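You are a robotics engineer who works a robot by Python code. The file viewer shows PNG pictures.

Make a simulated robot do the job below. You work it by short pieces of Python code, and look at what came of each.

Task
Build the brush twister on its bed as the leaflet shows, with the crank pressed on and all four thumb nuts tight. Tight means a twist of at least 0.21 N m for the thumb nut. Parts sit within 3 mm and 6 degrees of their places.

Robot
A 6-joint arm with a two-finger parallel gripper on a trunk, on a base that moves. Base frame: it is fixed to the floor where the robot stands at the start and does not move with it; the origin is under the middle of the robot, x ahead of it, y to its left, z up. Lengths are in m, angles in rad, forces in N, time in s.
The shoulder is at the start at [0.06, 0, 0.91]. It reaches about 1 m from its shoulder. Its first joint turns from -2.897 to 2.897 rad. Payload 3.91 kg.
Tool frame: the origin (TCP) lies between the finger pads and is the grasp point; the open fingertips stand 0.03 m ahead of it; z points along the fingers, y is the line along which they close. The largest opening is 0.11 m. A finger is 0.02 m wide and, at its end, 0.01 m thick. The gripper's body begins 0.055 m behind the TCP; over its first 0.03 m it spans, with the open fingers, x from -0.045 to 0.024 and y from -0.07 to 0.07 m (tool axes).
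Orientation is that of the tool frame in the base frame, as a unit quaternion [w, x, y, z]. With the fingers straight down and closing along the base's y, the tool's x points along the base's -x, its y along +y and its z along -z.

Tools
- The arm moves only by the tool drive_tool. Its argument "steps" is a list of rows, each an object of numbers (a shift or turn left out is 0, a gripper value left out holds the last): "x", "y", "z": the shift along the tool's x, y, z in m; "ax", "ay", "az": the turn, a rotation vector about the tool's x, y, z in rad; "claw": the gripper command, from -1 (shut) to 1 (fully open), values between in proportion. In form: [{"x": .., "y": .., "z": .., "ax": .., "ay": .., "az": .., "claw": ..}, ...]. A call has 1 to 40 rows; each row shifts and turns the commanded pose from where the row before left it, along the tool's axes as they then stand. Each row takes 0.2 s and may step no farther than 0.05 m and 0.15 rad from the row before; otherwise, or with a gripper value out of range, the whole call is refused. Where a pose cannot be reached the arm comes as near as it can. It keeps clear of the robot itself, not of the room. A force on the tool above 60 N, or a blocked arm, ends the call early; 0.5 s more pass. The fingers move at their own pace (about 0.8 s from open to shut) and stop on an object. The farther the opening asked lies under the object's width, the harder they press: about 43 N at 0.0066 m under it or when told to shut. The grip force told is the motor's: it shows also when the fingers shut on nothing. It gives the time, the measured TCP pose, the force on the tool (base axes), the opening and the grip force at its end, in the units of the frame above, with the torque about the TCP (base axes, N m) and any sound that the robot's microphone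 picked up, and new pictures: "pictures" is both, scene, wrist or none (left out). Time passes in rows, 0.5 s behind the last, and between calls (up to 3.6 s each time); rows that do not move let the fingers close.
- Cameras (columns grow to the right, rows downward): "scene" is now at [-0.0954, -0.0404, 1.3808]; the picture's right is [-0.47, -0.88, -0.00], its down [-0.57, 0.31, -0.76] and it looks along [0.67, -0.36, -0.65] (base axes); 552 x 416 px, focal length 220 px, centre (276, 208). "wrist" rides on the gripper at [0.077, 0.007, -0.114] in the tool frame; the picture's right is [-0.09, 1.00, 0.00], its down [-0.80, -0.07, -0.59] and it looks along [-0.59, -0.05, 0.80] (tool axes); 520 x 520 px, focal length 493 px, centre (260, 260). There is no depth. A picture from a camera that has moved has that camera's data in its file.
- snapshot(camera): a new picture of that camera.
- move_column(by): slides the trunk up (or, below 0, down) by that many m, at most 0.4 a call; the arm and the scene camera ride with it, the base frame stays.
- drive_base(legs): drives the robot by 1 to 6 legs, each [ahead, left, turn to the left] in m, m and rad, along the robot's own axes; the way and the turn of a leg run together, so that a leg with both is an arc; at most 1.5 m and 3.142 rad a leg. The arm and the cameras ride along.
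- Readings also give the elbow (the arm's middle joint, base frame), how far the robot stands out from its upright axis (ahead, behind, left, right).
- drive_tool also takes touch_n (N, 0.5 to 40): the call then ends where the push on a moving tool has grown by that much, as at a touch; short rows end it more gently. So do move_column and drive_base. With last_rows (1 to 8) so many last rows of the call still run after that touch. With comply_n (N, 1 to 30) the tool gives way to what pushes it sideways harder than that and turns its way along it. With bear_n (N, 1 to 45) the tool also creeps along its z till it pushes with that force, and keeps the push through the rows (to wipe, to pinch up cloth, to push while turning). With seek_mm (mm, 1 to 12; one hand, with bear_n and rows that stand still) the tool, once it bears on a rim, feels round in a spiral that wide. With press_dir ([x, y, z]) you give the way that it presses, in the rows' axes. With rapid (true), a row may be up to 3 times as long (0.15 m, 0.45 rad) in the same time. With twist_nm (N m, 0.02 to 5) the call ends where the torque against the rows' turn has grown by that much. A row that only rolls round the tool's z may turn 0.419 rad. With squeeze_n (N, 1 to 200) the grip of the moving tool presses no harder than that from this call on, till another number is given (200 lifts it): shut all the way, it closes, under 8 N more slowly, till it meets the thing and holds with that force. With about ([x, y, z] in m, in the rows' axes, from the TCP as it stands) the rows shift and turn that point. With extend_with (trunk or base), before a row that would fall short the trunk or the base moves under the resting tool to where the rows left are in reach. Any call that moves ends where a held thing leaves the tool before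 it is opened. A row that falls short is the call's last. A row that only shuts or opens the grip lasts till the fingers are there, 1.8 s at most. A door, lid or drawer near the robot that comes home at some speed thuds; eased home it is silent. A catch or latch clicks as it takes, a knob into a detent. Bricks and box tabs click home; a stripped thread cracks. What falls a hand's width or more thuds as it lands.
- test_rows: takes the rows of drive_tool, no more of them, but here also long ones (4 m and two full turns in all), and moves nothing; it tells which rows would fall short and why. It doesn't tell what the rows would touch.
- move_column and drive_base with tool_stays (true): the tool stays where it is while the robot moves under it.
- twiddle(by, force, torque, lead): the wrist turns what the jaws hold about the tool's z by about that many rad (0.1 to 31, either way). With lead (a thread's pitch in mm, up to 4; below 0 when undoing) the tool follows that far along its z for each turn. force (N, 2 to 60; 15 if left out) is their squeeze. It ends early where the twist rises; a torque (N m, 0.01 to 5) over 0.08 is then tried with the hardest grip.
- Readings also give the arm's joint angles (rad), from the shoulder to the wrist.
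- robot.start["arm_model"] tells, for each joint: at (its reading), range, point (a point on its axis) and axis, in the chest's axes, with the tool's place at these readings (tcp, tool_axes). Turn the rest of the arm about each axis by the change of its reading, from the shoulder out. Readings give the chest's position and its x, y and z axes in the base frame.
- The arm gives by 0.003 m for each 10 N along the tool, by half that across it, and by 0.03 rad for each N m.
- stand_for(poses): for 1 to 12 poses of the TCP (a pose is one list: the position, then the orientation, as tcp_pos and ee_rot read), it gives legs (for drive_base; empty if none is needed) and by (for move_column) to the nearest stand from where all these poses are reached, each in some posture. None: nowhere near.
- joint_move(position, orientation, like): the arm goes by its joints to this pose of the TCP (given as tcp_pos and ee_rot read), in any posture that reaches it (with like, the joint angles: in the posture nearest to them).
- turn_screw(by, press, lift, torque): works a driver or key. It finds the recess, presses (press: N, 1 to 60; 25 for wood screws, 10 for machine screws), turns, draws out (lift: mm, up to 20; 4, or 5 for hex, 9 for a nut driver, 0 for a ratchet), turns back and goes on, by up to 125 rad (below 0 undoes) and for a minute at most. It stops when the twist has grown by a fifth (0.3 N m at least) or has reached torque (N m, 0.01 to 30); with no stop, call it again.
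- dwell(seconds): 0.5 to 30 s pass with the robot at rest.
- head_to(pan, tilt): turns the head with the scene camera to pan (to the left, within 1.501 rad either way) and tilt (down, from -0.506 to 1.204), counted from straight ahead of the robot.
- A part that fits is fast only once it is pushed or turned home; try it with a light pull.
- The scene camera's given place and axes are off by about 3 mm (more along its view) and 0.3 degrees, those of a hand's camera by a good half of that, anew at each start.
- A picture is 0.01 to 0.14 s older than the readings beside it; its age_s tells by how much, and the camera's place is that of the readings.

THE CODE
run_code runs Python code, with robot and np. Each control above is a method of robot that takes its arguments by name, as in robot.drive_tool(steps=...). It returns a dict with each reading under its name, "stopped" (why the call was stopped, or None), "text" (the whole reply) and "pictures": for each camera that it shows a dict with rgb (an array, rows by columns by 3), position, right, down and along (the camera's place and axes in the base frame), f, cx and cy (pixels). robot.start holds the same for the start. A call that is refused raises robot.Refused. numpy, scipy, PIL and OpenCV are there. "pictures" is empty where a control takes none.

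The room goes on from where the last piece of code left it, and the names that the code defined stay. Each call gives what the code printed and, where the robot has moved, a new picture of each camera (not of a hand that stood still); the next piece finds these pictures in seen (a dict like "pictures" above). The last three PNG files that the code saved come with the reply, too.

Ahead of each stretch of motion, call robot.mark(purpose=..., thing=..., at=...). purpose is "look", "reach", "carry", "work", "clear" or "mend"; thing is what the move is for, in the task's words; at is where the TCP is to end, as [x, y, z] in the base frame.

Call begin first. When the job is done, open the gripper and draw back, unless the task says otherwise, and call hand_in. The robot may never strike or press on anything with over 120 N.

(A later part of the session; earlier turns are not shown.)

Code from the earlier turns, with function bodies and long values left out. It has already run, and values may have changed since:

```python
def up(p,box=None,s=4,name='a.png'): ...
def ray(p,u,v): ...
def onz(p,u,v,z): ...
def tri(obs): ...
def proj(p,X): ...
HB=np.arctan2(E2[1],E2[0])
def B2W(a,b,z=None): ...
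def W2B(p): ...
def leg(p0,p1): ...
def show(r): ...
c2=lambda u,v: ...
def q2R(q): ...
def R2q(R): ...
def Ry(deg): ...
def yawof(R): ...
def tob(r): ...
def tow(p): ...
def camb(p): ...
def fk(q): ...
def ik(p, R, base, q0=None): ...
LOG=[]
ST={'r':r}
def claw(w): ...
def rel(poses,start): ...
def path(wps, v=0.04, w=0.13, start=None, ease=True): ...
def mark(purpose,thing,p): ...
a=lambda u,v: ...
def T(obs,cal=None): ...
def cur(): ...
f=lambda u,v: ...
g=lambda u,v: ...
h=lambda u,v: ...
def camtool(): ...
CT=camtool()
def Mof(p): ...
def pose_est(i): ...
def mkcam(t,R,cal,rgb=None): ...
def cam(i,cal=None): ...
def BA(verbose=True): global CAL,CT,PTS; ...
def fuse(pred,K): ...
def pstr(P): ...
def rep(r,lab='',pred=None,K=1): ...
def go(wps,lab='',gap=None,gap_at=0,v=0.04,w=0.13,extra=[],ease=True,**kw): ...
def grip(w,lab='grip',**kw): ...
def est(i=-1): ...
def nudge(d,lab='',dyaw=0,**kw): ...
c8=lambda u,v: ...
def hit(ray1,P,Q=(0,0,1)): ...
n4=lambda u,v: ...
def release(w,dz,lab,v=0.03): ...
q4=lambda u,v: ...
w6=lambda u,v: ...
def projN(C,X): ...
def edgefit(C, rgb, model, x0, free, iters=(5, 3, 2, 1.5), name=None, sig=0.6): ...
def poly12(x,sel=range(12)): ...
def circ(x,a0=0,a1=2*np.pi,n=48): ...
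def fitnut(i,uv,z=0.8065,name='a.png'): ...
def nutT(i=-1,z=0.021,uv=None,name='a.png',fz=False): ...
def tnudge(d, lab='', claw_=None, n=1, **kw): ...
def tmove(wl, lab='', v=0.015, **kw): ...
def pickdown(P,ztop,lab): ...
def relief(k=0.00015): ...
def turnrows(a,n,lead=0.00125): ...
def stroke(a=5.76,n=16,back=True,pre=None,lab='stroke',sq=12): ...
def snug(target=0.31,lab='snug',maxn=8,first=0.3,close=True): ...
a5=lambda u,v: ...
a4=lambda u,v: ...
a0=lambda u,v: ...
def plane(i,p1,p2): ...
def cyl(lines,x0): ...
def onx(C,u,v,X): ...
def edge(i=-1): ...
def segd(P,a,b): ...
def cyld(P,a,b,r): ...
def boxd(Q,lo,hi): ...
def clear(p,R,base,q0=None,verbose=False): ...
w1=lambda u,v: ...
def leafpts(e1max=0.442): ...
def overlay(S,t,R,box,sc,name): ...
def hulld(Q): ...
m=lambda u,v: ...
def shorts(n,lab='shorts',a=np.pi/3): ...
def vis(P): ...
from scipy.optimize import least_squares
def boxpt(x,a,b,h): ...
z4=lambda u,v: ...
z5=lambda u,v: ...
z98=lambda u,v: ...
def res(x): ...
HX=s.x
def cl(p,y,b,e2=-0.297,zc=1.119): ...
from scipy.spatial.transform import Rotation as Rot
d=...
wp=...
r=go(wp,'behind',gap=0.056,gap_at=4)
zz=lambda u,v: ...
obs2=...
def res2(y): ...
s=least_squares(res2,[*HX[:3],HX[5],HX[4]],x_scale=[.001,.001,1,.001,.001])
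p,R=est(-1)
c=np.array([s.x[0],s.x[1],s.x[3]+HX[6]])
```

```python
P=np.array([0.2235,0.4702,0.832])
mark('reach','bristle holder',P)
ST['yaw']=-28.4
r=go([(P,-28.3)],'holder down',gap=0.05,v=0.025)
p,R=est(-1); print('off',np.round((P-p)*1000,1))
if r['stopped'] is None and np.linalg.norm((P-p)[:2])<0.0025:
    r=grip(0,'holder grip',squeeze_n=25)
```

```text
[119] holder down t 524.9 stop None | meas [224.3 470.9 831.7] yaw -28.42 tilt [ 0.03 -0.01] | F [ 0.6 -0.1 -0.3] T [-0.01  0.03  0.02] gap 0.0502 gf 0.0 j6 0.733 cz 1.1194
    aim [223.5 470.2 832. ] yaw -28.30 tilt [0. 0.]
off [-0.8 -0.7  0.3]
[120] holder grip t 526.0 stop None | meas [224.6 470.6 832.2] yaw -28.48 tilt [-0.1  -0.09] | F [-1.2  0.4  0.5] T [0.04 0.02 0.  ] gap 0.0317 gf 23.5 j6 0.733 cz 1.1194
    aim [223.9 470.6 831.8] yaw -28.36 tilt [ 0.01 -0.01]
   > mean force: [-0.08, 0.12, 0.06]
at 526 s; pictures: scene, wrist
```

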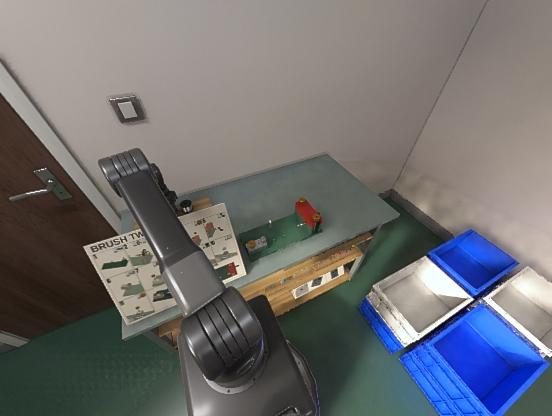

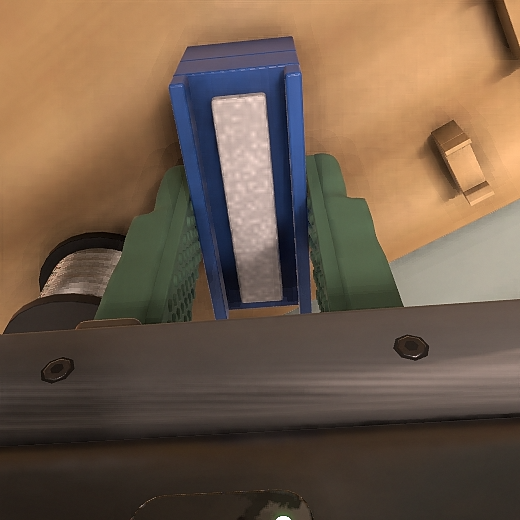

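```python
def pathmin(wp,b,start=None):
    prev=start or (cur()[0],ST['yaw']); mn=(1e9,None)
    for w_ in wp:
        for s_ in np.linspace(0,1,6):
            p=np.array(prev[0])*(1-s_)+np.array(w_[0])*s_; y=prev[1]*(1-s_)+w_[1]*s_
            d=clear(p,Ry(y),(b,-0.297,1.119,0))[1]; k=min(d,key=d.get)
            if d[k]<mn[0]: mn=(d[k],k,np.round(p,3),round(y))
        prev=w_
    return mn
wp=[((0.2245,0.470,0.88),-28.4),((0.30,0.45,0.945),-35),((0.50,0.39,0.965),-55),((0.625,0.27,0.955),-78),((0.640,0.16,0.93),-89.6),((0.640,0.1166,0.905),-89.6)]
m=pathmin(wp,0.326); print(m)
if m[0]>30:
    mark('carry','bristle holder',(0.6281,0.1166,0.8395))
    r=go(wp,'holder over')
    up(cam(-1),(140,0,340,200),5,'a.png')
```

```text
(71, 'fore', array([0.224, 0.471, 0.832]), -28)
[121] holder over t 531.2 stop None | meas [640.9 117.1 904.6] yaw -89.53 tilt [-0.18  0.24] | F [ 0.4 -0.3 -0.8] T [0.02 0.02 0.01] gap 0.0317 gf 23.8 j6 0.974 cz 1.1194
    aim [640.  116.6 905. ] yaw -89.60 tilt [0. 0.]
at 531 s; pictures: scene, wrist, a.png
```

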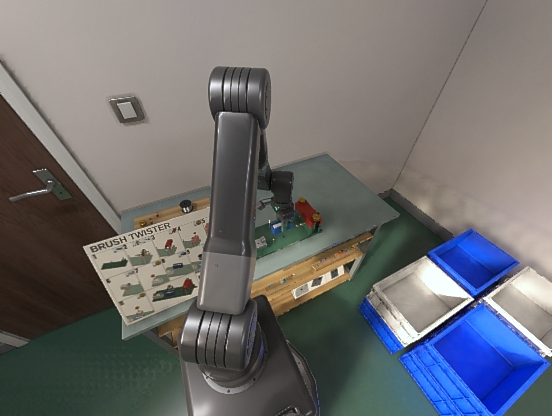

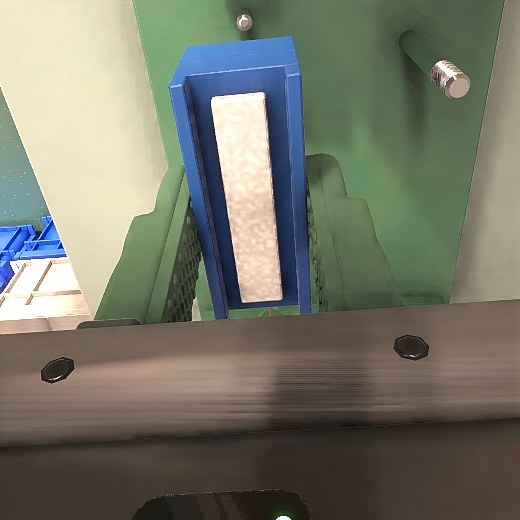

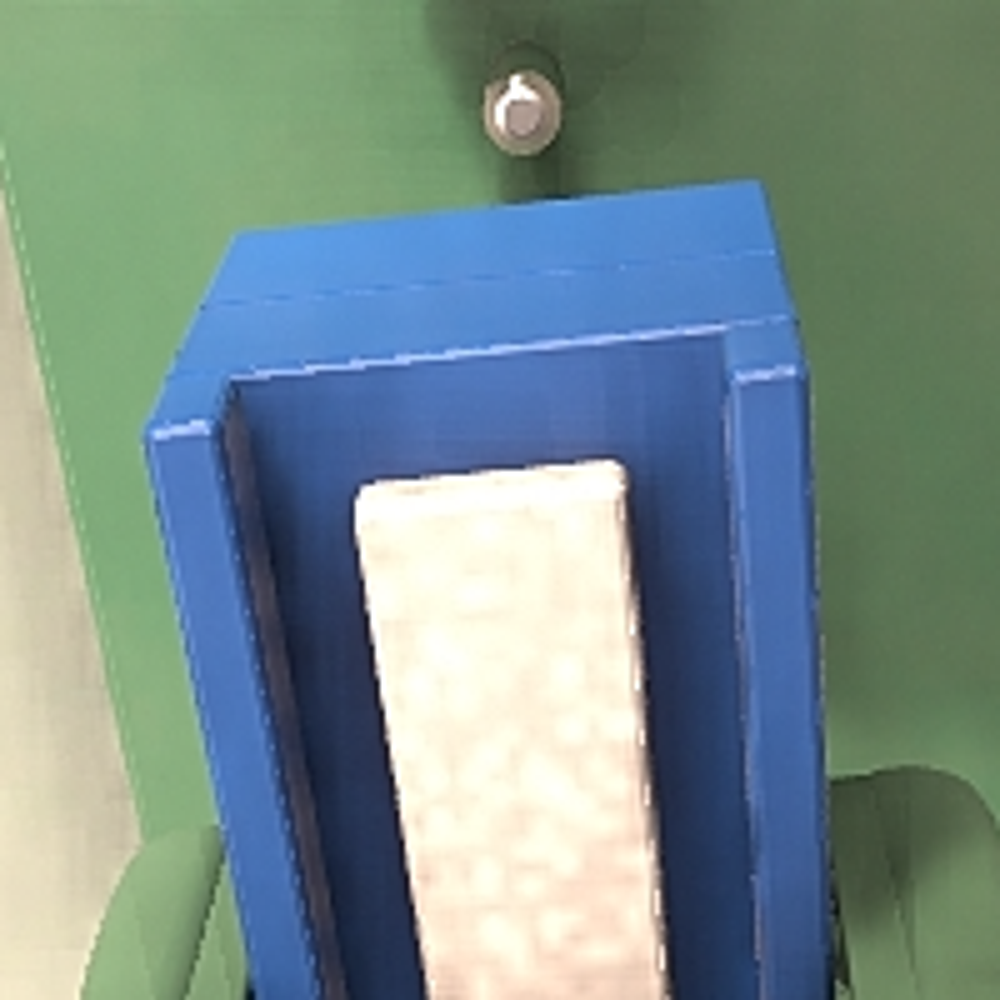

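```python
C=cam(121); p,R=est(121)
pa=onz(C,140+520/5,116/5,0.8074); print('pinA',np.round(pa,4))
up(C,(420,50,490,110),10,'b.png')
zz=lambda u,v:(140+u/5,v/5)
ob=[(zz(236,233),(1,-1,1)),(zz(759,181),(1,1,1)),(zz(145,431),(1,-1,0)),(zz(806,370),(1,1,0))]
def ht(x,a,b,h):
    Rr=Rot.from_rotvec([0,0,x[3]]).as_matrix()
    return np.array(x[:3])+Rr@np.array([a*0.04,b*0.0159,h*0.0376])
def res3(x): return np.concatenate([np.array(proj(CT,ht(x,*abh)))-np.array(uv) for uv,abh in ob]+[[x[3]*50]])
s=least_squares(res3,[0,0,0.007,0],x_scale=[.001,.001,.001,.01]); print(np.round(s.x*1000,1),np.round(res3(s.x),1))
p0,R0=est(120); print('pred in hand',np.round((np.array([0.2235,0.4702,0.7871+0.0376])-p0)@R0*1000,1))
# far-end rail inner corner & bed edge for yaw
for uv in [(134,0),(152,100),(168,162)]: print(np.round(onz(C,*uv,0.7945),4))
for uv in [(503,2),(478,140),(451,298)]: print(np.round(onz(C,*uv,0.7945),4))
```

```text
pinA [0.6042 0.1159 0.8074]
[ 0.9 -0.2  7.6 -0.3] [-0.2  0.7  0.5  0.8 -0.2 -0.5 -0.  -0.7 -0. ]
pred in hand [0.9 0.8 7.5]
[0.5944 0.0719 0.7945]
[0.6349 0.0706 0.7945]
[0.6655 0.072  0.7945]
[0.6073 0.2208 0.7945]
[0.6663 0.2212 0.7945]
[0.7654 0.2229 0.7945]
at 531 s; pictures: b.png
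```

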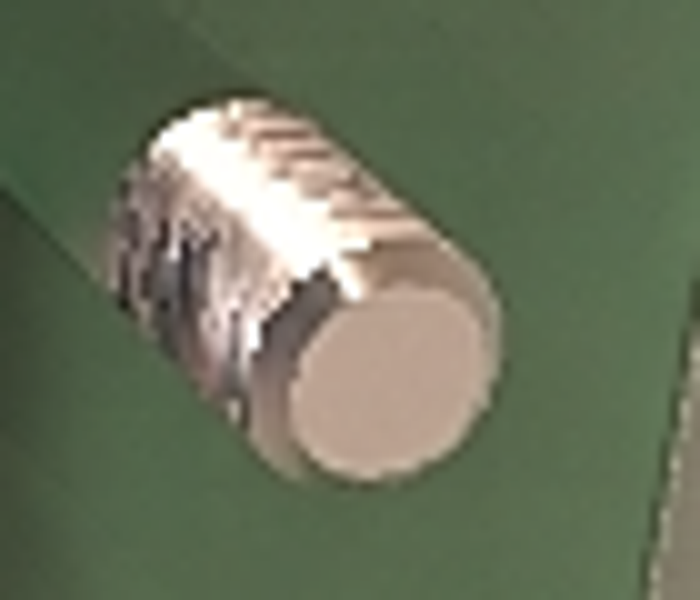

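```python
print('stud',np.round(onz(C,459,88.2,0.8586),4))
P=np.array([0.6301,0.1163,0.858])
r=go([((0.633,0.1163,0.885),-89.5),(P,-89.5)],'holder low',v=0.02)
p,R=est(-1); d=(P-p)*1000; print('off',np.round(d,1))
if r['stopped'] is None and np.linalg.norm(d[:2])<3:
    r=nudge([(d[0],d[1],-2),(d[0],d[1],-21)],'holder seat',v=0.004,ease=False,touch_n=5) if False else None
```

```text
stud [0.6193 0.1845 0.8586]
Traceback (most recent call last):
  File "code131", line 3, in <module>
    r=go([((0.633,0.1163,0.885),-89.5),(P,-89.5)],'holder low',v=0.02)
  File "code17", line 29, in go
    r=robot.drive_tool(steps=rows,pictures='wrist',**kw)
Refused: row 1 steps farther than a row can; nothing moved
at 531 s; pictures: scene, wrist
```

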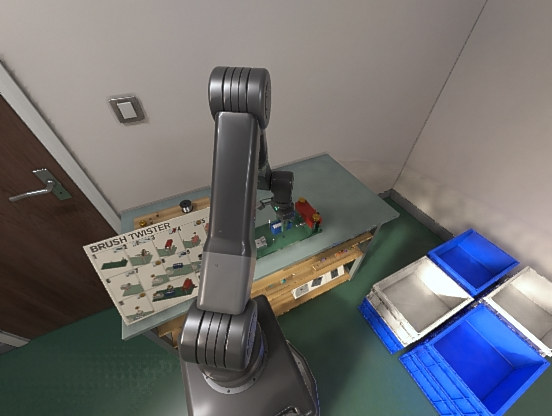

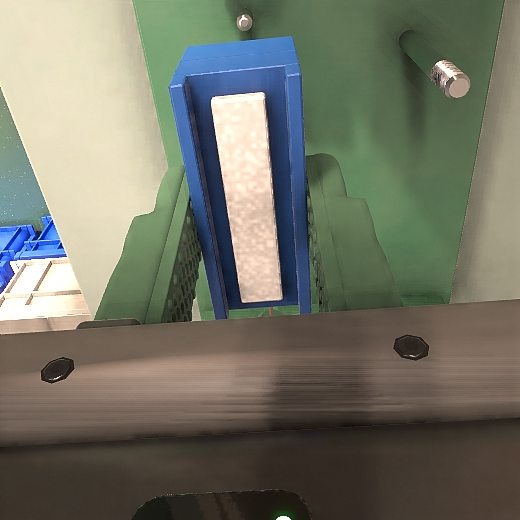

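```python
import types
used={}
def names(co):
    s_=set(co.co_names)
    for c_ in co.co_consts:
        if isinstance(c_,types.CodeType): s_|=names(c_)
    return s_
for k,v in list(globals().items()):
    if isinstance(v,types.FunctionType) and v.__code__.co_filename.startswith('code'):
        for n_ in names(v.__code__):
            if n_ in globals() and not isinstance(globals()[n_],(types.FunctionType,types.ModuleType)): used.setdefault(n_,[]).append(k)
for k,v in used.items(): print(k,v)
import dis
dis.dis(Ry)
print(R0)
```

```text
obs ['res']
O ['B2W', 'W2B']
E2 ['B2W', 'W2B']
E1 ['B2W', 'W2B']
c ['c2']
Rot ['q2R', 'R2q', 'Ry', 'fk', 'ik', 'rel', 'path', 'cam', 'pose_est', 'mkcam', 'BA', 'fuse', 'pstr', 'est', 'nudge', 'fn', 'ht']
R0 ['Ry', 'fn']
RB ['tob', 'tow', 'camb', 'rep', 'relief']
OB ['tob', 'tow', 'camb']
AM ['fk', 'ik']
x ['ik', 'BA', 'edgefit', 'cyl']
ST ['cur', 'rep', 'path', 'go', 'nudge', 'release', 'pickdown', 'relief', 'stroke', 'snug', 'shorts', 'pathmin']
LOG ['rep', 'cam', 'camtool', 'pose_est', 'fuse', 'est', 'vis']
robot ['rep', 'go', 'mark', 'grip', 'release', 'tnudge', 'tmove', 'stroke', 'snug', 'shorts']
PchipInterpolator ['path']
DP ['cam', 'BA', 'est']
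CAL ['cam', 'BA']
CT0 ['pose_est', 'mkcam']
PTS ['BA']
OBS ['BA']
FING ['BA']
CT ['BA', 'nutT', 'res3']
LP ['clear']
HULL ['hulld']
HX ['res2']
obs2 ['res2']
ob ['res3']
 10           RESUME                   0
              LOAD_GLOBAL              0 (Rot)
              LOAD_ATTR                2 (from_euler)
              PUSH_NULL
              LOAD_CONST               1 ('z')
              LOAD_FAST                0 (deg)
              LOAD_CONST               2 (True)
              LOAD_CONST               3 (('degrees',))
              CALL_KW                  3
              LOAD_ATTR                5 (as_matrix + NULL|self)
              CALL                     0
              LOAD_GLOBAL              6 (R0)
              BINARY_OP                4 (@)
              RETURN_VALUE
[[-0.4768 -0.879   0.0015]
 [-0.879   0.4768 -0.0018]
 [ 0.0009 -0.0022 -1.    ]]
at 531 s; pictures: none, as the robot has not moved
```

```python
R0=np.array([[0.,-1,0],[-1,0,0],[0,0,-1]])
print(np.round(Ry(-89.6),3),np.round(cur()[1],3),ST['yaw'])
assert np.abs(Ry(-89.6)-cur()[1]).max()<0.02
P=np.array([0.6301,0.1163,0.858])
r=go([((0.633,0.1163,0.885),-89.5),(P,-89.5)],'holder low',v=0.02)
p,R=est(-1); d=(P-p)*1000; print('off',np.round(d,1))
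dis.dis(nudge)
```

```text
[[-1.    -0.007  0.   ]
 [-0.007  1.     0.   ]
 [ 0.     0.    -1.   ]] [[-1.    -0.008 -0.003]
 [-0.008  1.    -0.003]
 [ 0.003 -0.002 -1.   ]] -89.5
[122] holder low t 532.6 stop None | meas [630.5 116.9 857.4] yaw -89.56 tilt [0.15 0.06] | F [-0.4 -0.2 -0.2] T [-0.03  0.    0.  ] gap 0.0317 gf 23.5 j6 0.988 cz 1.1195
    aim [630.1 116.3 858. ] yaw -89.50 tilt [0. 0.]
off [-0.4 -0.6  0.6]
   2           RESUME                   0

   3           LOAD_GLOBAL              1 (cur + NULL)
               CALL                     0
               UNPACK_SEQUENCE          2
               STORE_FAST_STORE_FAST   69 (p, R)
               LOAD_GLOBAL              3 (yawof + NULL)
               LOAD_FAST                5 (R)
               CALL                     1
               STORE_FAST_LOAD_FAST   102 (y, y)
               LOAD_CONST               1 (360)
               LOAD_GLOBAL              4 (np)
               LOAD_ATTR                7 (round + NULL|self)
               LOAD_GLOBAL              8 (ST)
               LOAD_ATTR               11 (get + NULL|self)
               LOAD_CONST               2 ('yaw')
               LOAD_CONST               3 (0)
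               CALL                     2
               LOAD_FAST                6 (y)
               BINARY_OP               10 (-)
               LOAD_CONST               1 (360)
               BINARY_OP               11 (/)
               CALL                     1
               BINARY_OP                5 (*)
               BINARY_OP               13 (+=)
               STORE_FAST               6 (y)

   4           LOAD_GLOBAL              4 (np)
               LOAD_ATTR               13 (degrees + NULL|self)
               LOAD_GLOBAL             14 (Rot)
               LOAD_ATTR               17 (from_matrix + NULL|self)
               LOAD_FAST                5 (R)
               LOAD_GLOBAL             19 (Ry + NULL)
               LOAD_FAST                6 (y)
               CALL                     1
               LOAD_ATTR               20 (T)
               BINARY_OP                4 (@)
               CALL                     1
               LOAD_ATTR               23 (as_rotvec + NULL|self)
               CALL                     0
               LOAD_CONST               0 (None)
               LOAD_CONST               4 (2)
               BINARY_SLICE
               CALL                     1
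               STORE_FAST               7 (tl)

   5           LOAD_GLOBAL              4 (np)
               LOAD_ATTR               25 (atleast_2d + NULL|self)
               LOAD_FAST                0 (d)
               CALL                     1
               STORE_FAST               0 (d)

   6           LOAD_GLOBAL             27 (go + NULL)
               LOAD_FAST                0 (d)
               GET_ITER
               LOAD_FAST_AND_CLEAR      8 (a)
               SWAP                     2
       L1:     BUILD_LIST               0
               SWAP                     2
               GET_ITER
       L2:     FOR_ITER                34 (to L3)
               STORE_FAST_LOAD_FAST   132 (a, p)
               LOAD_GLOBAL              4 (np)
               LOAD_ATTR               29 (array + NULL|self)
               LOAD_FAST                8 (a)
               CALL                     1
               LOAD_CONST               5 (1000)
               BINARY_OP               11 (/)
               BINARY_OP                0 (+)
               LOAD_FAST_LOAD_FAST     98 (y, dyaw)
               BINARY_OP                0 (+)
               LOAD_FAST                7 (tl)
               BUILD_TUPLE              3
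               LIST_APPEND              2
               JUMP_BACKWARD           36 (to L2)
       L3:     END_FOR
               POP_TOP
       L4:     SWAP                     2
               STORE_FAST               8 (a)
               LOAD_FAST                1 (lab)
               BUILD_TUPLE              2
               BUILD_MAP                0
               LOAD_FAST                3 (kw)
               DICT_MERGE               1
               CALL_FUNCTION_EX         1
               RETURN_VALUE

  --   L5:     SWAP                     2
               POP_TOP

   6           SWAP                     2
               STORE_FAST               8 (a)
               RERAISE                  0
ExceptionTable:
  L1 to L4 -> L5 [4]
at 533 s; pictures: scene, wrist
```

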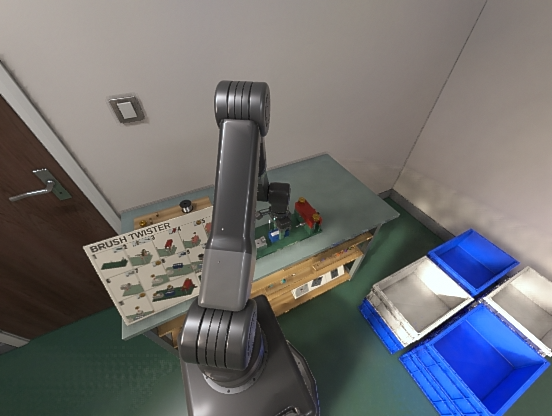

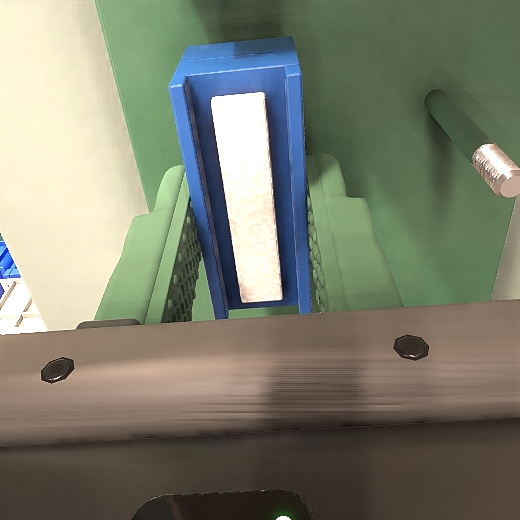

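```python
print('stud',np.round(onz(cam(122),511.5,186.5,0.8586),4))
r=nudge([(-0.4,-0.4,-3),(-0.4,-0.4,-20)],'holder seat',v=0.003,ease=False,touch_n=5)
```

```text
stud [0.6194 0.184  0.8586]
[123] holder seat t 534.8 stop stopped in row 7: the force on the tool changed by as much as was asked; the commanded pose now lies on the row's line, as far along as the tool got | meas [629.8 115.8 839.5] yaw -89.63 tilt [ 0.18 -0.05] | F [-0.2 -0.3 -0.7] T [-0.   -0.01 -0.03] gap 0.0317 gf 23.2 j6 0.99 cz 1.1194
   > stopped in row 7: the force on the tool changed by as much as was asked; the commanded pose now lies on the row's line, as far along as the tool got
at 535 s; pictures: scene, wrist
```

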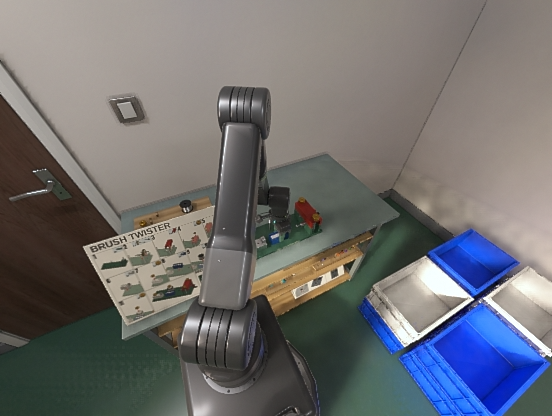

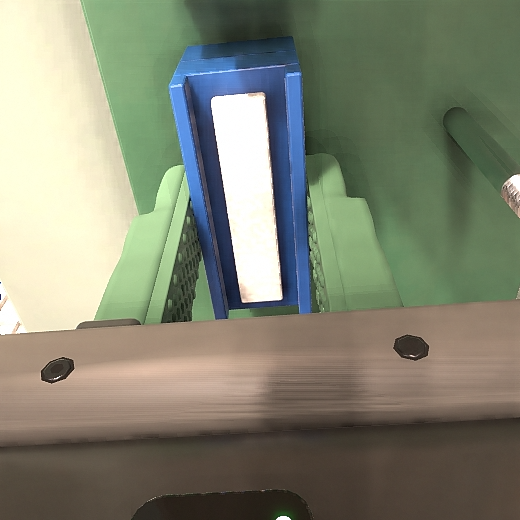

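```python
wp=[((0.6298,0.116,0.89),-89.6),((0.625,0.17,0.94),-85),((0.59,0.30,0.96),-65),((0.47,0.42,0.955),-40),((0.3029,0.484,0.905),-15)]
m=pathmin(wp,0.326); print(m)
if m[0]>30:
    mark('clear','bristle holder',(0.6298,0.116,0.89))
    r=grip(0.048,'holder open')
    mark('reach','spool',(0.3029,0.484,0.8345))
    r=go(wp,'spool above',gap=0.074,gap_at=5)
    up(cam(-1),(150,10,350,210),5,'a.png')
```

```text
(66, 'cam', array([0.611, 0.222, 0.948]), -77)
[124] holder open t 535.7 stop None | meas [629.2 115.3 839.6] yaw -89.58 tilt [0.07 0.08] | F [ 0.1  0.1 -0.1] T [-0.01 -0.04  0.03] gap 0.0475 gf 0.0 j6 0.99 cz 1.1195
    aim [629.8 115.8 839.5] yaw -89.63 tilt [ 0.18 -0.05]
   > mean force: [-0.33, 0.08, -0.18]
[125] spool above t 540.1 stop None | meas [299.4 483.  906.2] yaw -14.67 tilt [ 0.04 -0.22] | F [ 0.4  0.5 -0.2] T [-0.01  0.02 -0.01] gap 0.0736 gf 0.3 j6 0.387 cz 1.1207
    aim [302.9 484.  905. ] yaw -15.00 tilt [0. 0.]
at 540 s; pictures: scene, wrist, a.png
```

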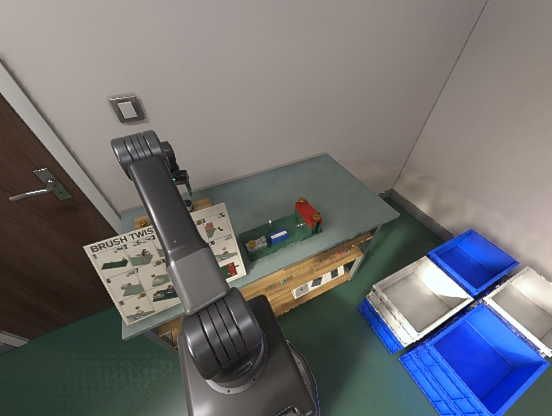

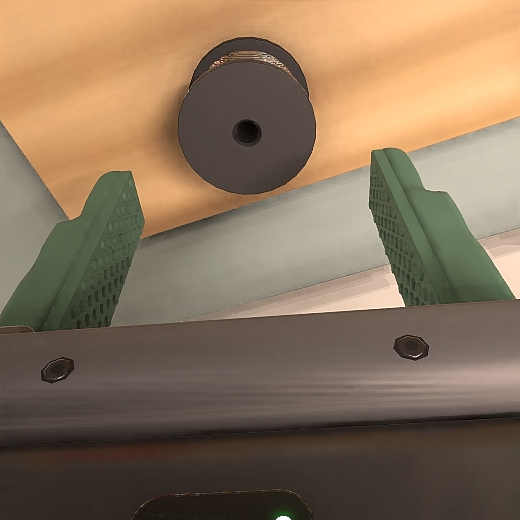

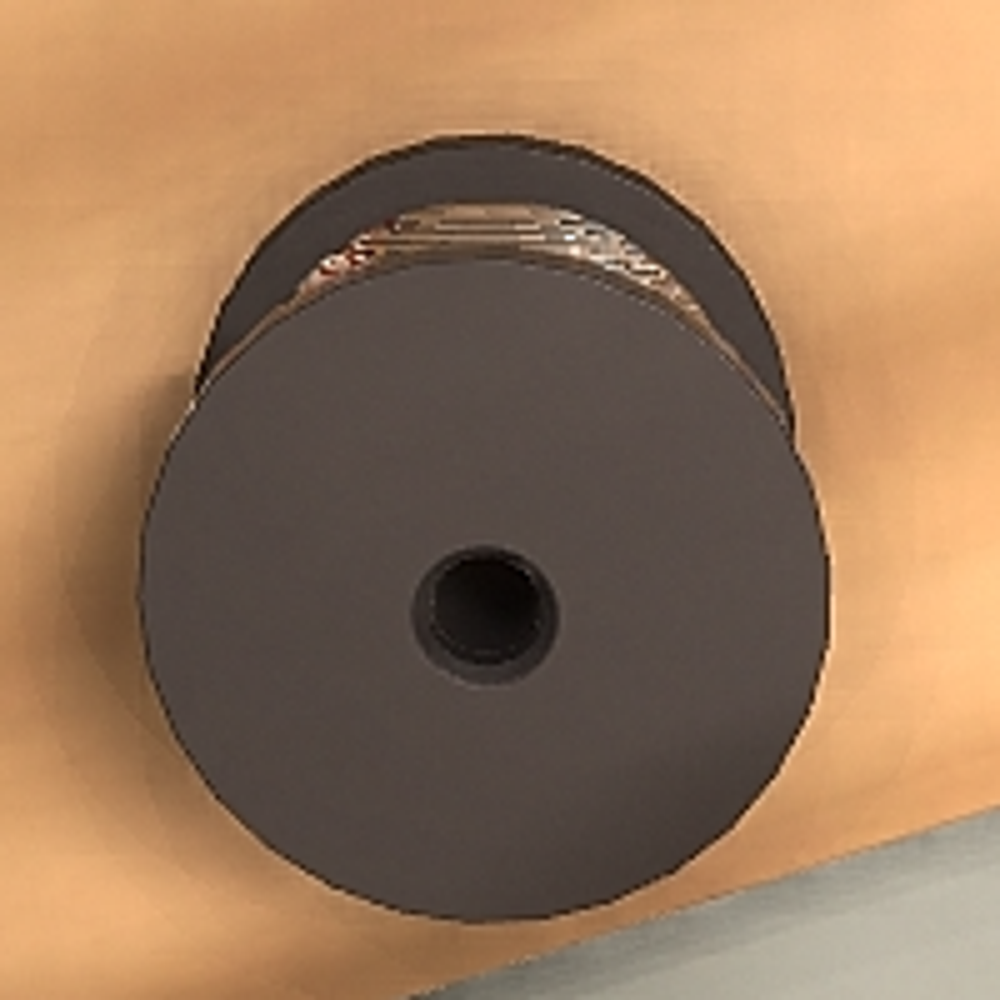

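```python
C=cam(125); zz=lambda u,v:(150+u/5,10+v/5)
def circfit(C,uvs,z):
    Q=np.array([onz(C,*uv,z)[:2] for uv in uvs])
    A_=np.c_[2*Q,np.ones(len(Q))]; s_=np.linalg.lstsq(A_,(Q**2).sum(1),rcond=None)[0]
    rr=np.sqrt(s_[2]+s_[0]**2+s_[1]**2)
    return np.round(s_[:2],4),round(rr,4),np.round((np.linalg.norm(Q-s_[:2],axis=1)-rr)*1000,1)
top=[zz(139,590),zz(832,590),zz(500,923),zz(480,260),zz(240,850),zz(745,832)]
print(circfit(C,top,0.8265))
print(circfit(C,[zz(411,615),zz(560,612),zz(486,544),zz(486,686)],0.8265))
print(circfit(C,[zz(485,133),zz(195,400),zz(795,420),zz(300,215),zz(690,205)],0.787))
print(est(125)[0])
print(T([(125,*zz(486,615)),(31,473.2,171.7),(4,213.5,263.5)]))
```

```text
(array([0.3034, 0.4844]), np.float64(0.0285), array([-0.5, -0.1, -1. ,  0.1,  1. ,  0.5]))
(array([0.3029, 0.4837]), np.float64(0.0061), array([ 0.,  0., -0., -0.]))
(array([0.3028, 0.4841]), np.float64(0.0283), array([ 0.2,  0.3, -0.2, -0.5,  0.2]))
[0.2994 0.483  0.9062]
(array([0.3029, 0.4837, 0.8266]), array([0.0001, 0.0005, 0.0003]))
at 540 s; pictures: none, as the robot has not moved
```

```python
P=np.array([0.3029,0.4837,0.835])
r=go([((0.3029,0.4837,0.875),-15),(P,-15)],'spool down',v=0.025)
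p,R=est(-1); dd=(P-p)@R*1000; print('off tool',np.round(dd,1))
if r['stopped'] is None and np.linalg.norm(dd[:2])<3:
    r=tnudge([dd[0],dd[1],0],'spool grip',claw_=0,squeeze_n=25) if np.linalg.norm(dd[:2])>0.8 else grip(0,'spool grip',squeeze_n=25)
```

```text
[126] spool down t 542.3 stop None | meas [303.3 484.  835. ] yaw -15.18 tilt [0.19 0.25] | F [ 0.4  0.7 -0.2] T [-0.01  0.03  0.01] gap 0.0736 gf 0.1 j6 0.386 cz 1.1207
    aim [302.9 483.7 835. ] yaw -15.00 tilt [0. 0.]
off tool [ 0.4  0.3 -0. ]
[127] spool grip t 543.4 stop None | meas [303.9 483.6 835.4] yaw -15.20 tilt [0.01 0.16] | F [-1.  -1.  -0.9] T [ 0.01 -0.01  0.01] gap 0.0558 gf 24.6 j6 0.384 cz 1.1207
    aim [303.1 483.8 835. ] yaw -15.09 tilt [0.09 0.13]
   > mean force: [-0.22, -0.05, 0.1]
at 543 s; pictures: scene, wrist
```

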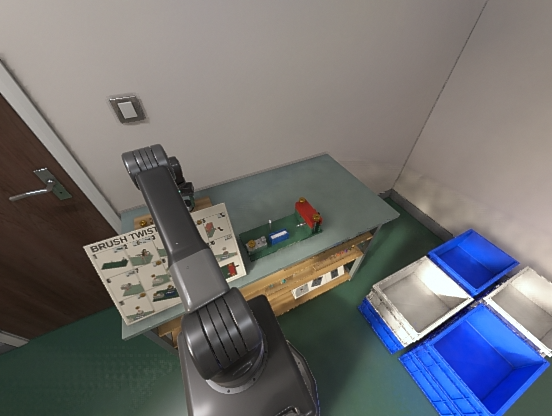

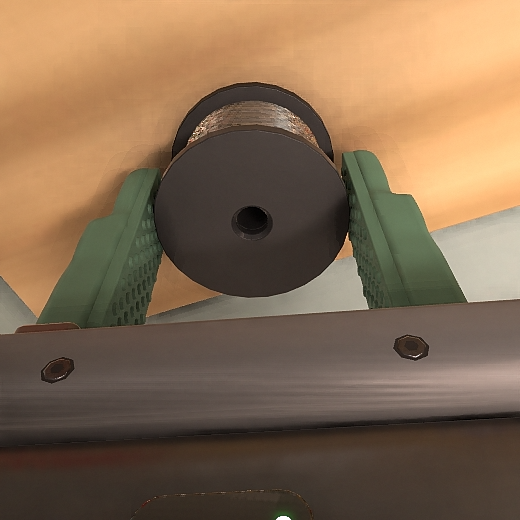

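```python
wp=[((0.304,0.483,0.88),-15),((0.40,0.455,0.95),-12),((0.56,0.38,0.965),-6),((0.615,0.28,0.95),-1),((0.6193,0.2123,0.932),0)]
m=pathmin(wp,0.326); print(m)
if m[0]>30:
    mark('carry','spool',(0.6193,0.1843,0.843))
    r=go(wp,'spool over')
    up(cam(-1),(140,10,360,310),4,'a.png')
```

```text
(74, 'fore', array([0.303, 0.484, 0.835]), -15)
[128] spool over t 547.7 stop None | meas [620.6 213.3 931.5] yaw -0.16 tilt [-0.15 -0.27] | F [-0.3 -1.2 -2.8] T [-0.01  0.03 -0.03] gap 0.0556 gf 23.8 j6 -0.447 cz 1.1184
    aim [619.3 212.3 932. ] yaw 0.00 tilt [0. 0.]
at 548 s; pictures: scene, wrist, a.png
```

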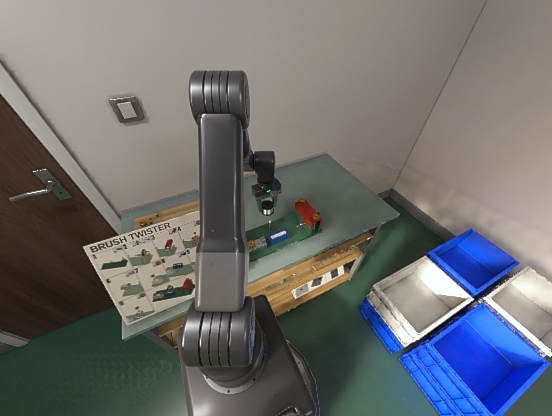

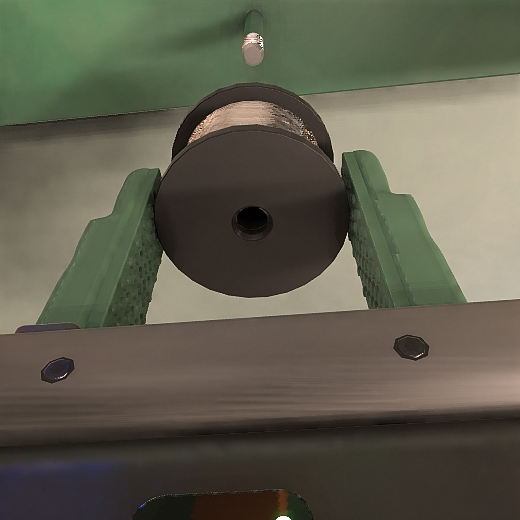

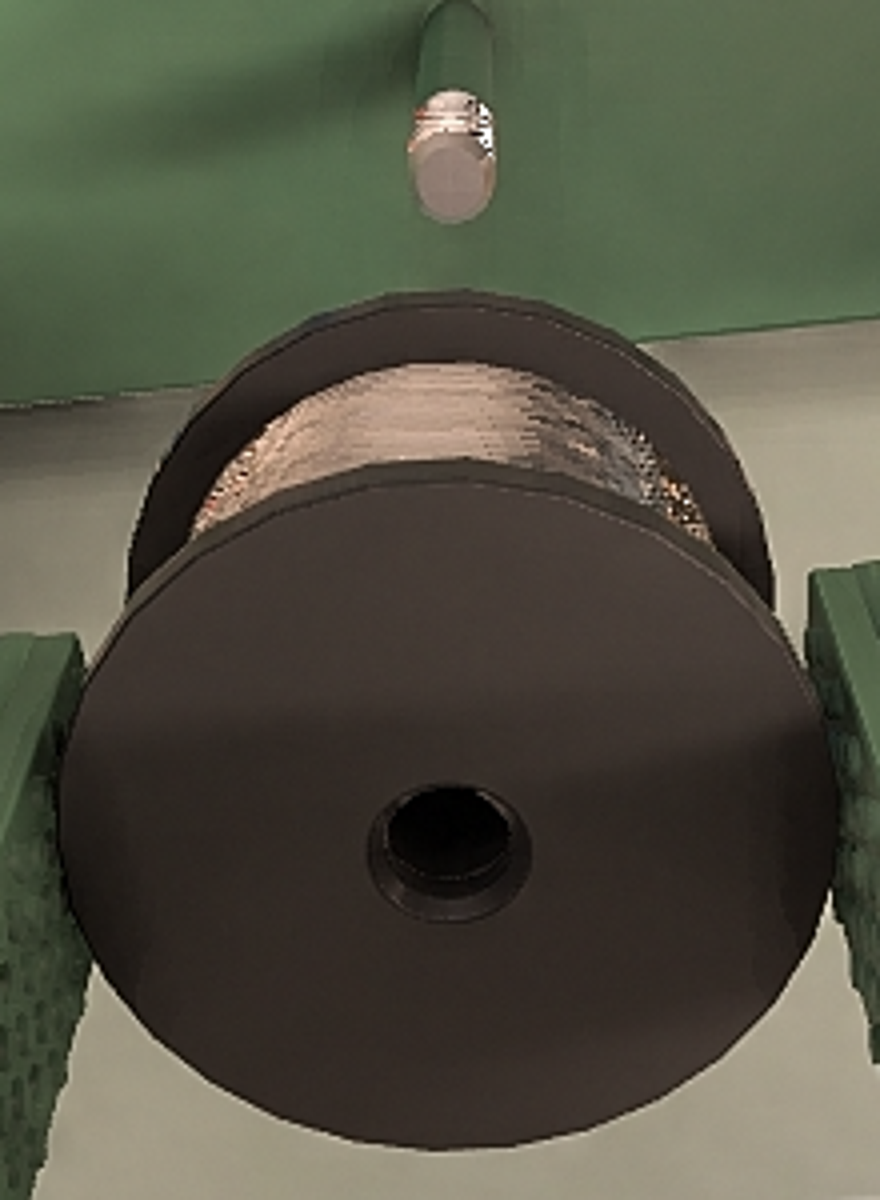

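```python
zz=lambda u,v:(140+u/4,10+v/4)
C=cam(128); p,R=est(128)
print('stud',np.round(onz(C,*zz(453,186),0.8586),4), T([(128,*zz(453,186)),(121,459,88.2),(122,511.5,186.5)]))
print('hole tool',np.round(onz(CT,*zz(450,851),0.009)*1000,1))
print(circfit(CT,[zz(58,810),zz(838,790),zz(460,1150),zz(450,480),zz(200,1060),zz(720,1045)],0.009))
print(circfit(CT,[zz(128,585),zz(775,580),zz(450,290),zz(215,390),zz(680,385)],0.0485))
print(p)
```

```text
stud [0.6182 0.1835 0.8586] (array([0.6183, 0.1832, 0.8609]), array([0.0002, 0.0005, 0.0003]))
hole tool [-0.4 -0.   9. ]
(array([-0.0004, -0.0001]), np.float64(0.028), array([ 0.2,  0.2,  0.6, -0. , -0.5, -0.4]))
(array([-0.001 , -0.0002]), np.float64(0.0286), array([ 0.1,  0.1,  0.2, -0.2, -0.2]))
[0.6206 0.2133 0.9315]
at 548 s; pictures: none, as the robot has not moved
```

```python
P=np.array([0.6183,0.1829,0.913])
r=go([((0.6186,0.190,0.923),0),(P,0)],'spool low',v=0.015)
p,R=est(-1); 
tip=p+R@np.array([0,0,0.0486]); d=(P-tip)*1000; print('off',np.round(d[:2],1))
if r['stopped'] is None and np.linalg.norm(d[:2])<3:
    dz=(0.8415-p[2])*1000
    r=nudge([(d[0]*0.8,d[1]*0.8,-3),(d[0]*0.8,d[1]*0.8,dz)],'spool seat',v=0.005,ease=False,touch_n=5)
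```

```text
[129] spool low t 549.8 stop None | meas [618.7 182.2 913.7] yaw -0.17 tilt [0.05 0.32] | F [-0.3  0.5 -3.3] T [0.01 0.02 0.03] gap 0.0556 gf 24.5 j6 -0.483 cz 1.1184
    aim [618.3 182.9 913. ] yaw 0.00 tilt [0. 0.]
off [-0.1  0.6]
[130] spool seat t 553.7 stop stopped in row 15: the force on the tool changed by as much as was asked; the commanded pose now lies on the row's line, as far along as the tool got | meas [618.5 183.2 842.3] yaw -0.17 tilt [0.08 0.32] | F [ 0.2  1.  -2.8] T [0.01 0.02 0.  ] gap 0.0556 gf 24.4 j6 -0.485 cz 1.1184
   > stopped in row 15: the force on the tool changed by as much as was asked; the commanded pose now lies on the row's line, as far along as the tool got
at 554 s; pictures: scene, wrist
```

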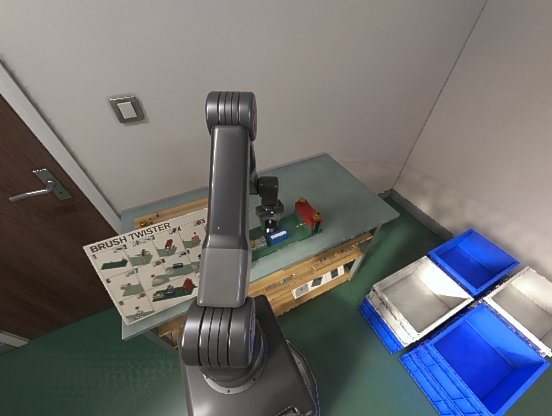

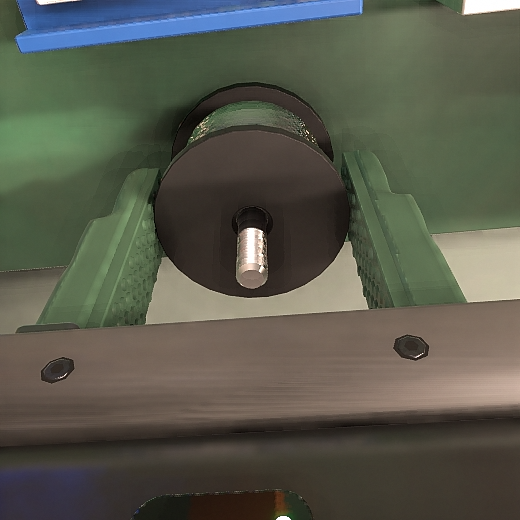

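```python
print(vis([0.2895,0.2838,0.797]))
def Rt(y,t): return Rot.from_rotvec([np.radians(t[0]),np.radians(t[1]),0]).as_matrix()@Ry(y)
def pathmin(wp,b,start=None):
    p_,R_=cur(); prev=start or (p_,ST['yaw'],(0,0)); mn=(1e9,None)
    for w_ in wp:
        if len(w_)==2: w_=(*w_,(0,0))
        for s_ in np.linspace(0,1,6):
            p=np.array(prev[0])*(1-s_)+np.array(w_[0])*s_; y=prev[1]*(1-s_)+w_[1]*s_; t=np.array(prev[2])*(1-s_)+np.array(w_[2])*s_
            d=clear(p,Rt(y,t),(b,-0.297,1.119,0))[1]; k=min(d,key=d.get)
            if d[k]<mn[0]: mn=(d[k],k,np.round(p,3),round(y))
        prev=w_
    return mn
TL=(-9,0)
ax=Rt(0,TL)[:,2]; Wt=np.array([0.2895,0.2838,0.7972])
wp=[((0.6185,0.184,0.895),0),((0.61,0.27,0.94),0),((0.53,0.37,0.945),0,(-3,0)),((0.37,0.37,0.91),0,(-7,0)),(Wt-ax*0.075,0,TL)]
print(pathmin(wp+[(Wt-ax*0.022,0,TL)],0.326))
for w_ in wp[-1:]+[(Wt-ax*0.022,0,TL)]: print(np.round(w_[0],4),clear(np.array(w_[0]),Rt(0,TL),(0.326,-0.297,1.119,0))[1])
up(cam(4),(165,10,230,75),12,'a.png'); 
up(cam(89),None,2,'b.png')
dis.dis(path)
```

```text
LOAD_FAST               16 (L)
                LOAD_CONST              10 (-1)
                BINARY_SUBSCR
                CALL                     1
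                CALL                     1
                LOAD_FAST                4 (ease)
                TO_BOOL
                POP_JUMP_IF_FALSE       11 (to L8)
                LOAD_FAST               16 (L)
                LOAD_CONST              10 (-1)
                BINARY_SUBSCR
                LOAD_CONST               5 (1)
                COMPARE_OP             148 (bool(>))
                POP_JUMP_IF_FALSE        2 (to L8)
                LOAD_CONST               1 (2)
                JUMP_FORWARD             1 (to L9)
        L8:     LOAD_CONST               4 (0)
        L9:     BINARY_OP                0 (+)
                CALL                     2
                STORE_FAST              17 (n)

  31            LOAD_GLOBAL              4 (np)
                LOAD_ATTR               47 (ones + NULL|self)
                LOAD_FAST               17 (n)
                CALL                     1
                STORE_FAST              18 (wt)

  32            LOAD_FAST                4 (ease)
                TO_BOOL
                POP_JUMP_IF_FALSE       26 (to L10)
                LOAD_FAST               17 (n)
                LOAD_CONST              13 (4)
                COMPARE_OP             188 (bool(>=))
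                POP_JUMP_IF_FALSE       20 (to L10)
                LOAD_CONST              14 (0.33)
                COPY                     1
                LOAD_FAST               18 (wt)
                LOAD_CONST               4 (0)
                STORE_SUBSCR
                LOAD_FAST               18 (wt)
                LOAD_CONST              10 (-1)
                STORE_SUBSCR
                LOAD_CONST              15 (0.67)
                COPY                     1
                LOAD_FAST               18 (wt)
                LOAD_CONST               5 (1)
                STORE_SUBSCR
                LOAD_FAST               18 (wt)
                LOAD_CONST              16 (-2)
                STORE_SUBSCR

  33   L10:     LOAD_GLOBAL              4 (np)
                LOAD_ATTR               33 (cumsum + NULL|self)
                LOAD_FAST               18 (wt)
                CALL                     1
                LOAD_FAST               18 (wt)
                LOAD_ATTR               49 (sum + NULL|self)
                CALL                     0
                BINARY_OP               11 (/)
                LOAD_FAST               16 (L)
                LOAD_CONST              10 (-1)
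                BINARY_SUBSCR
                BINARY_OP                5 (*)
                STORE_FAST              19 (u)

  34            LOAD_FAST               13 (f)
                PUSH_NULL
                LOAD_GLOBAL              4 (np)
                LOAD_ATTR               51 (interp + NULL|self)
                LOAD_FAST               19 (u)
                LOAD_FAST               16 (L)
                LOAD_FAST               14 (ss)
                CALL                     3
                CALL                     1
                STORE_FAST              15 (Q)

  35            LOAD_FAST               15 (Q)
                GET_ITER
                LOAD_FAST_AND_CLEAR     20 (k)
                SWAP                     2
       L11:     BUILD_LIST               0
                SWAP                     2
                GET_ITER
       L12:     FOR_ITER                86 (to L13)
                STORE_FAST              20 (k)
                LOAD_FAST               20 (k)
                LOAD_CONST               0 (None)
                LOAD_CONST              17 (3)
                BINARY_SLICE
                LOAD_GLOBAL              8 (Rot)
                LOAD_ATTR               53 (from_rotvec + NULL|self)
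                LOAD_GLOBAL              4 (np)
                LOAD_ATTR               55 (radians + NULL|self)
                LOAD_FAST               20 (k)
                LOAD_CONST              13 (4)
                BINARY_SUBSCR
                LOAD_FAST               20 (k)
                LOAD_CONST              18 (5)
                BINARY_SUBSCR
                LOAD_CONST               4 (0)
                BUILD_LIST               3
                CALL                     1
                CALL                     1
                LOAD_ATTR               57 (as_matrix + NULL|self)
                CALL                     0
                LOAD_GLOBAL             13 (Ry + NULL)
                LOAD_FAST               20 (k)
                LOAD_CONST              17 (3)
                BINARY_SUBSCR
                CALL                     1
                BINARY_OP                4 (@)
                BUILD_TUPLE              2
                LIST_APPEND              2
                JUMP_BACKWARD           88 (to L12)
       L13:     END_FOR
                POP_TOP
       L14:     STORE_FAST              21 (poses)
                STORE_FAST              20 (k)

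  36            LOAD_GLOBAL             59 (rel + NULL)
                LOAD_FAST               21 (poses)
                LOAD_FAST_LOAD_FAST     86 (p0, Ra)
                BUILD_TUPLE              2
                CALL                     2
                LOAD_FAST               21 (poses)
                BUILD_TUPLE              2
                RETURN_VALUE

  --   L15:     SWAP                     2
                POP_TOP

  25            SWAP                     2
                STORE_FAST               9 (a)
                RERAISE                  0

  --   L16:     SWAP                     2
                POP_TOP

  35            SWAP                     2
                STORE_FAST              20 (k)
                RERAISE                  0
ExceptionTable:
  L2 to L7 -> L15 [3]
  L11 to L14 -> L16 [2]

Disassembly of <code object <lambda> at 0x7f38a5410570, file "code9", line 26>:
  --           COPY_FREE_VARS           2

  26           RESUME                   0
               LOAD_GLOBAL              0 (np)
               LOAD_ATTR                3 (maximum + NULL|self)
               LOAD_GLOBAL              0 (np)
               LOAD_ATTR                4 (linalg)
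               LOAD_ATTR                7 (norm + NULL|self)
               LOAD_FAST                0 (D)
               LOAD_CONST               0 (None)
               LOAD_CONST               0 (None)
               BUILD_SLICE              2
               LOAD_CONST               0 (None)
               LOAD_CONST               1 (3)
               BUILD_SLICE              2
               BUILD_TUPLE              2
               BINARY_SUBSCR
               LOAD_CONST               2 (1)
               LOAD_CONST               3 (('axis',))
               CALL_KW                  2
               LOAD_DEREF               1 (v)
               BINARY_OP               11 (/)
               LOAD_GLOBAL              0 (np)
               LOAD_ATTR                9 (radians + NULL|self)
               LOAD_GLOBAL              0 (np)
               LOAD_ATTR                4 (linalg)
               LOAD_ATTR                7 (norm + NULL|self)
               LOAD_FAST                0 (D)
               LOAD_CONST               0 (None)
               LOAD_CONST               0 (None)
               BUILD_SLICE              2
               LOAD_CONST               1 (3)
               LOAD_CONST               0 (None)
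               BUILD_SLICE              2
               BUILD_TUPLE              2
               BINARY_SUBSCR
               LOAD_CONST               2 (1)
               LOAD_CONST               3 (('axis',))
               CALL_KW                  2
               CALL                     1
               LOAD_DEREF               2 (w)
               BINARY_OP               11 (/)
               CALL                     2
               RETURN_VALUE
at 554 s; pictures: a.png, b.png
```

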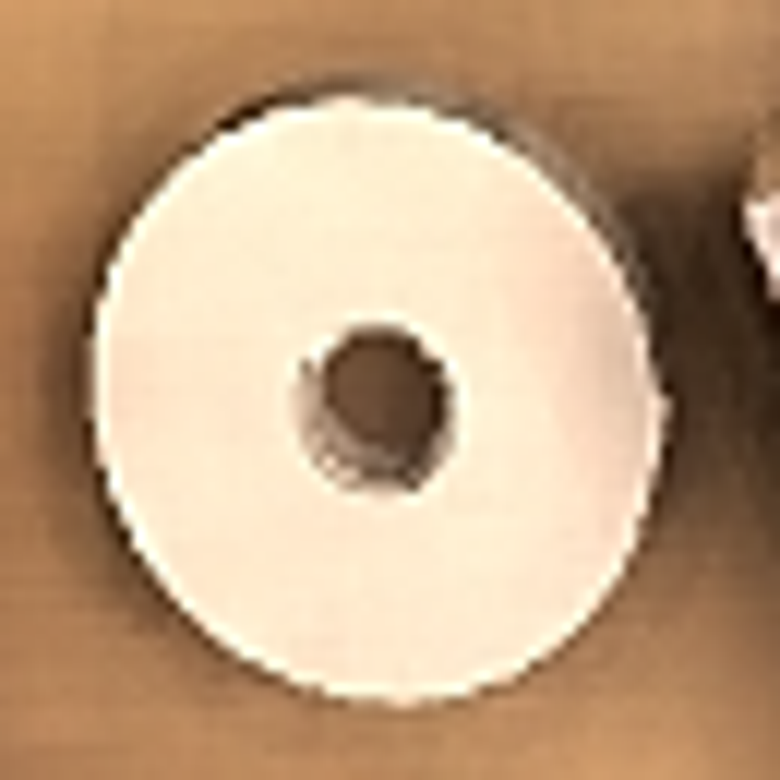

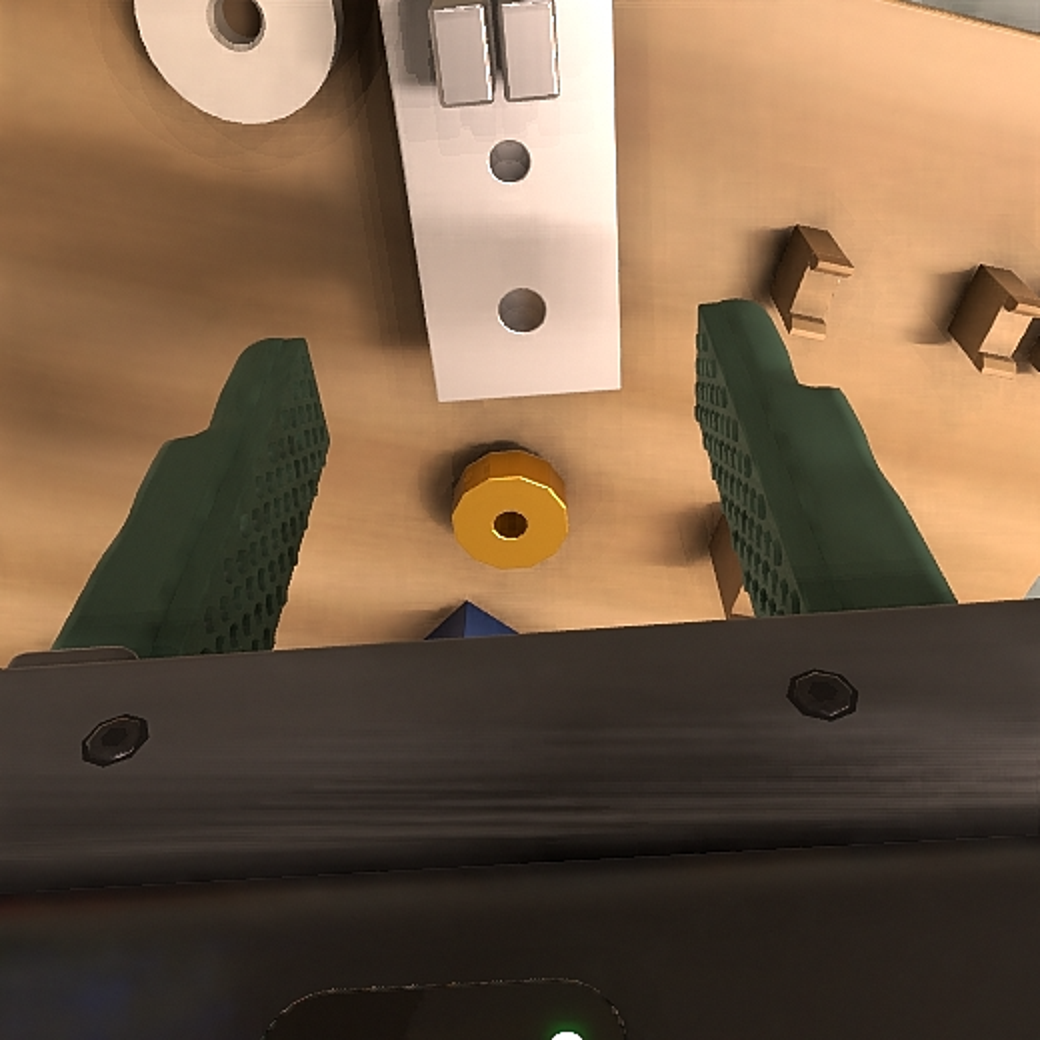

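```python
print(pathmin(wp+[(Wt-ax*0.022,0,TL)],0.326))
for w_ in wp[-1:]+[(Wt-ax*0.022,0,TL)]: print(np.round(w_[0],4),clear(np.array(w_[0]),Rt(0,TL),(0.326,-0.297,1.119,0))[1])
for zt in (0.06,0.075):
  for dy in (0,0.01,0.02):
    print(zt,dy,clear(Wt-ax*zt+[0,dy,0],Rt(0,TL),(0.326,-0.297,1.119,0))[1])
```

```text
(31, 'cam', array([0.29 , 0.296, 0.871]), 0)
[0.2895 0.2955 0.8713] {'wrist': 90, 'fore': 70, 'elbow': 246, 'upper': 243, 'tube': 102, 'body': 119, 'bump': 144, 'cam': 31}
[0.2895 0.2872 0.8189] {'wrist': 80, 'fore': 38, 'elbow': 210, 'upper': 215, 'tube': 102, 'body': 139, 'bump': 163, 'cam': 50}
0.06 0 {'wrist': 85, 'fore': 60, 'elbow': 236, 'upper': 235, 'tube': 102, 'body': 125, 'bump': 149, 'cam': 36}
0.06 0.01 {'wrist': 95, 'fore': 66, 'elbow': 231, 'upper': 231, 'tube': 112, 'body': 133, 'bump': 157, 'cam': 45}
0.06 0.02 {'wrist': 105, 'fore': 71, 'elbow': 226, 'upper': 227, 'tube': 121, 'body': 142, 'bump': 166, 'cam': 54}
0.075 0 {'wrist': 90, 'fore': 70, 'elbow': 246, 'upper': 243, 'tube': 102, 'body': 119, 'bump': 144, 'cam': 31}
0.075 0.01 {'wrist': 99, 'fore': 76, 'elbow': 241, 'upper': 239, 'tube': 112, 'body': 128, 'bump': 153, 'cam': 41}
0.075 0.02 {'wrist': 109, 'fore': 81, 'elbow': 235, 'upper': 234, 'tube': 121, 'body': 137, 'bump': 162, 'cam': 50}
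at 554 s; pictures: none, as the robot has not moved
```

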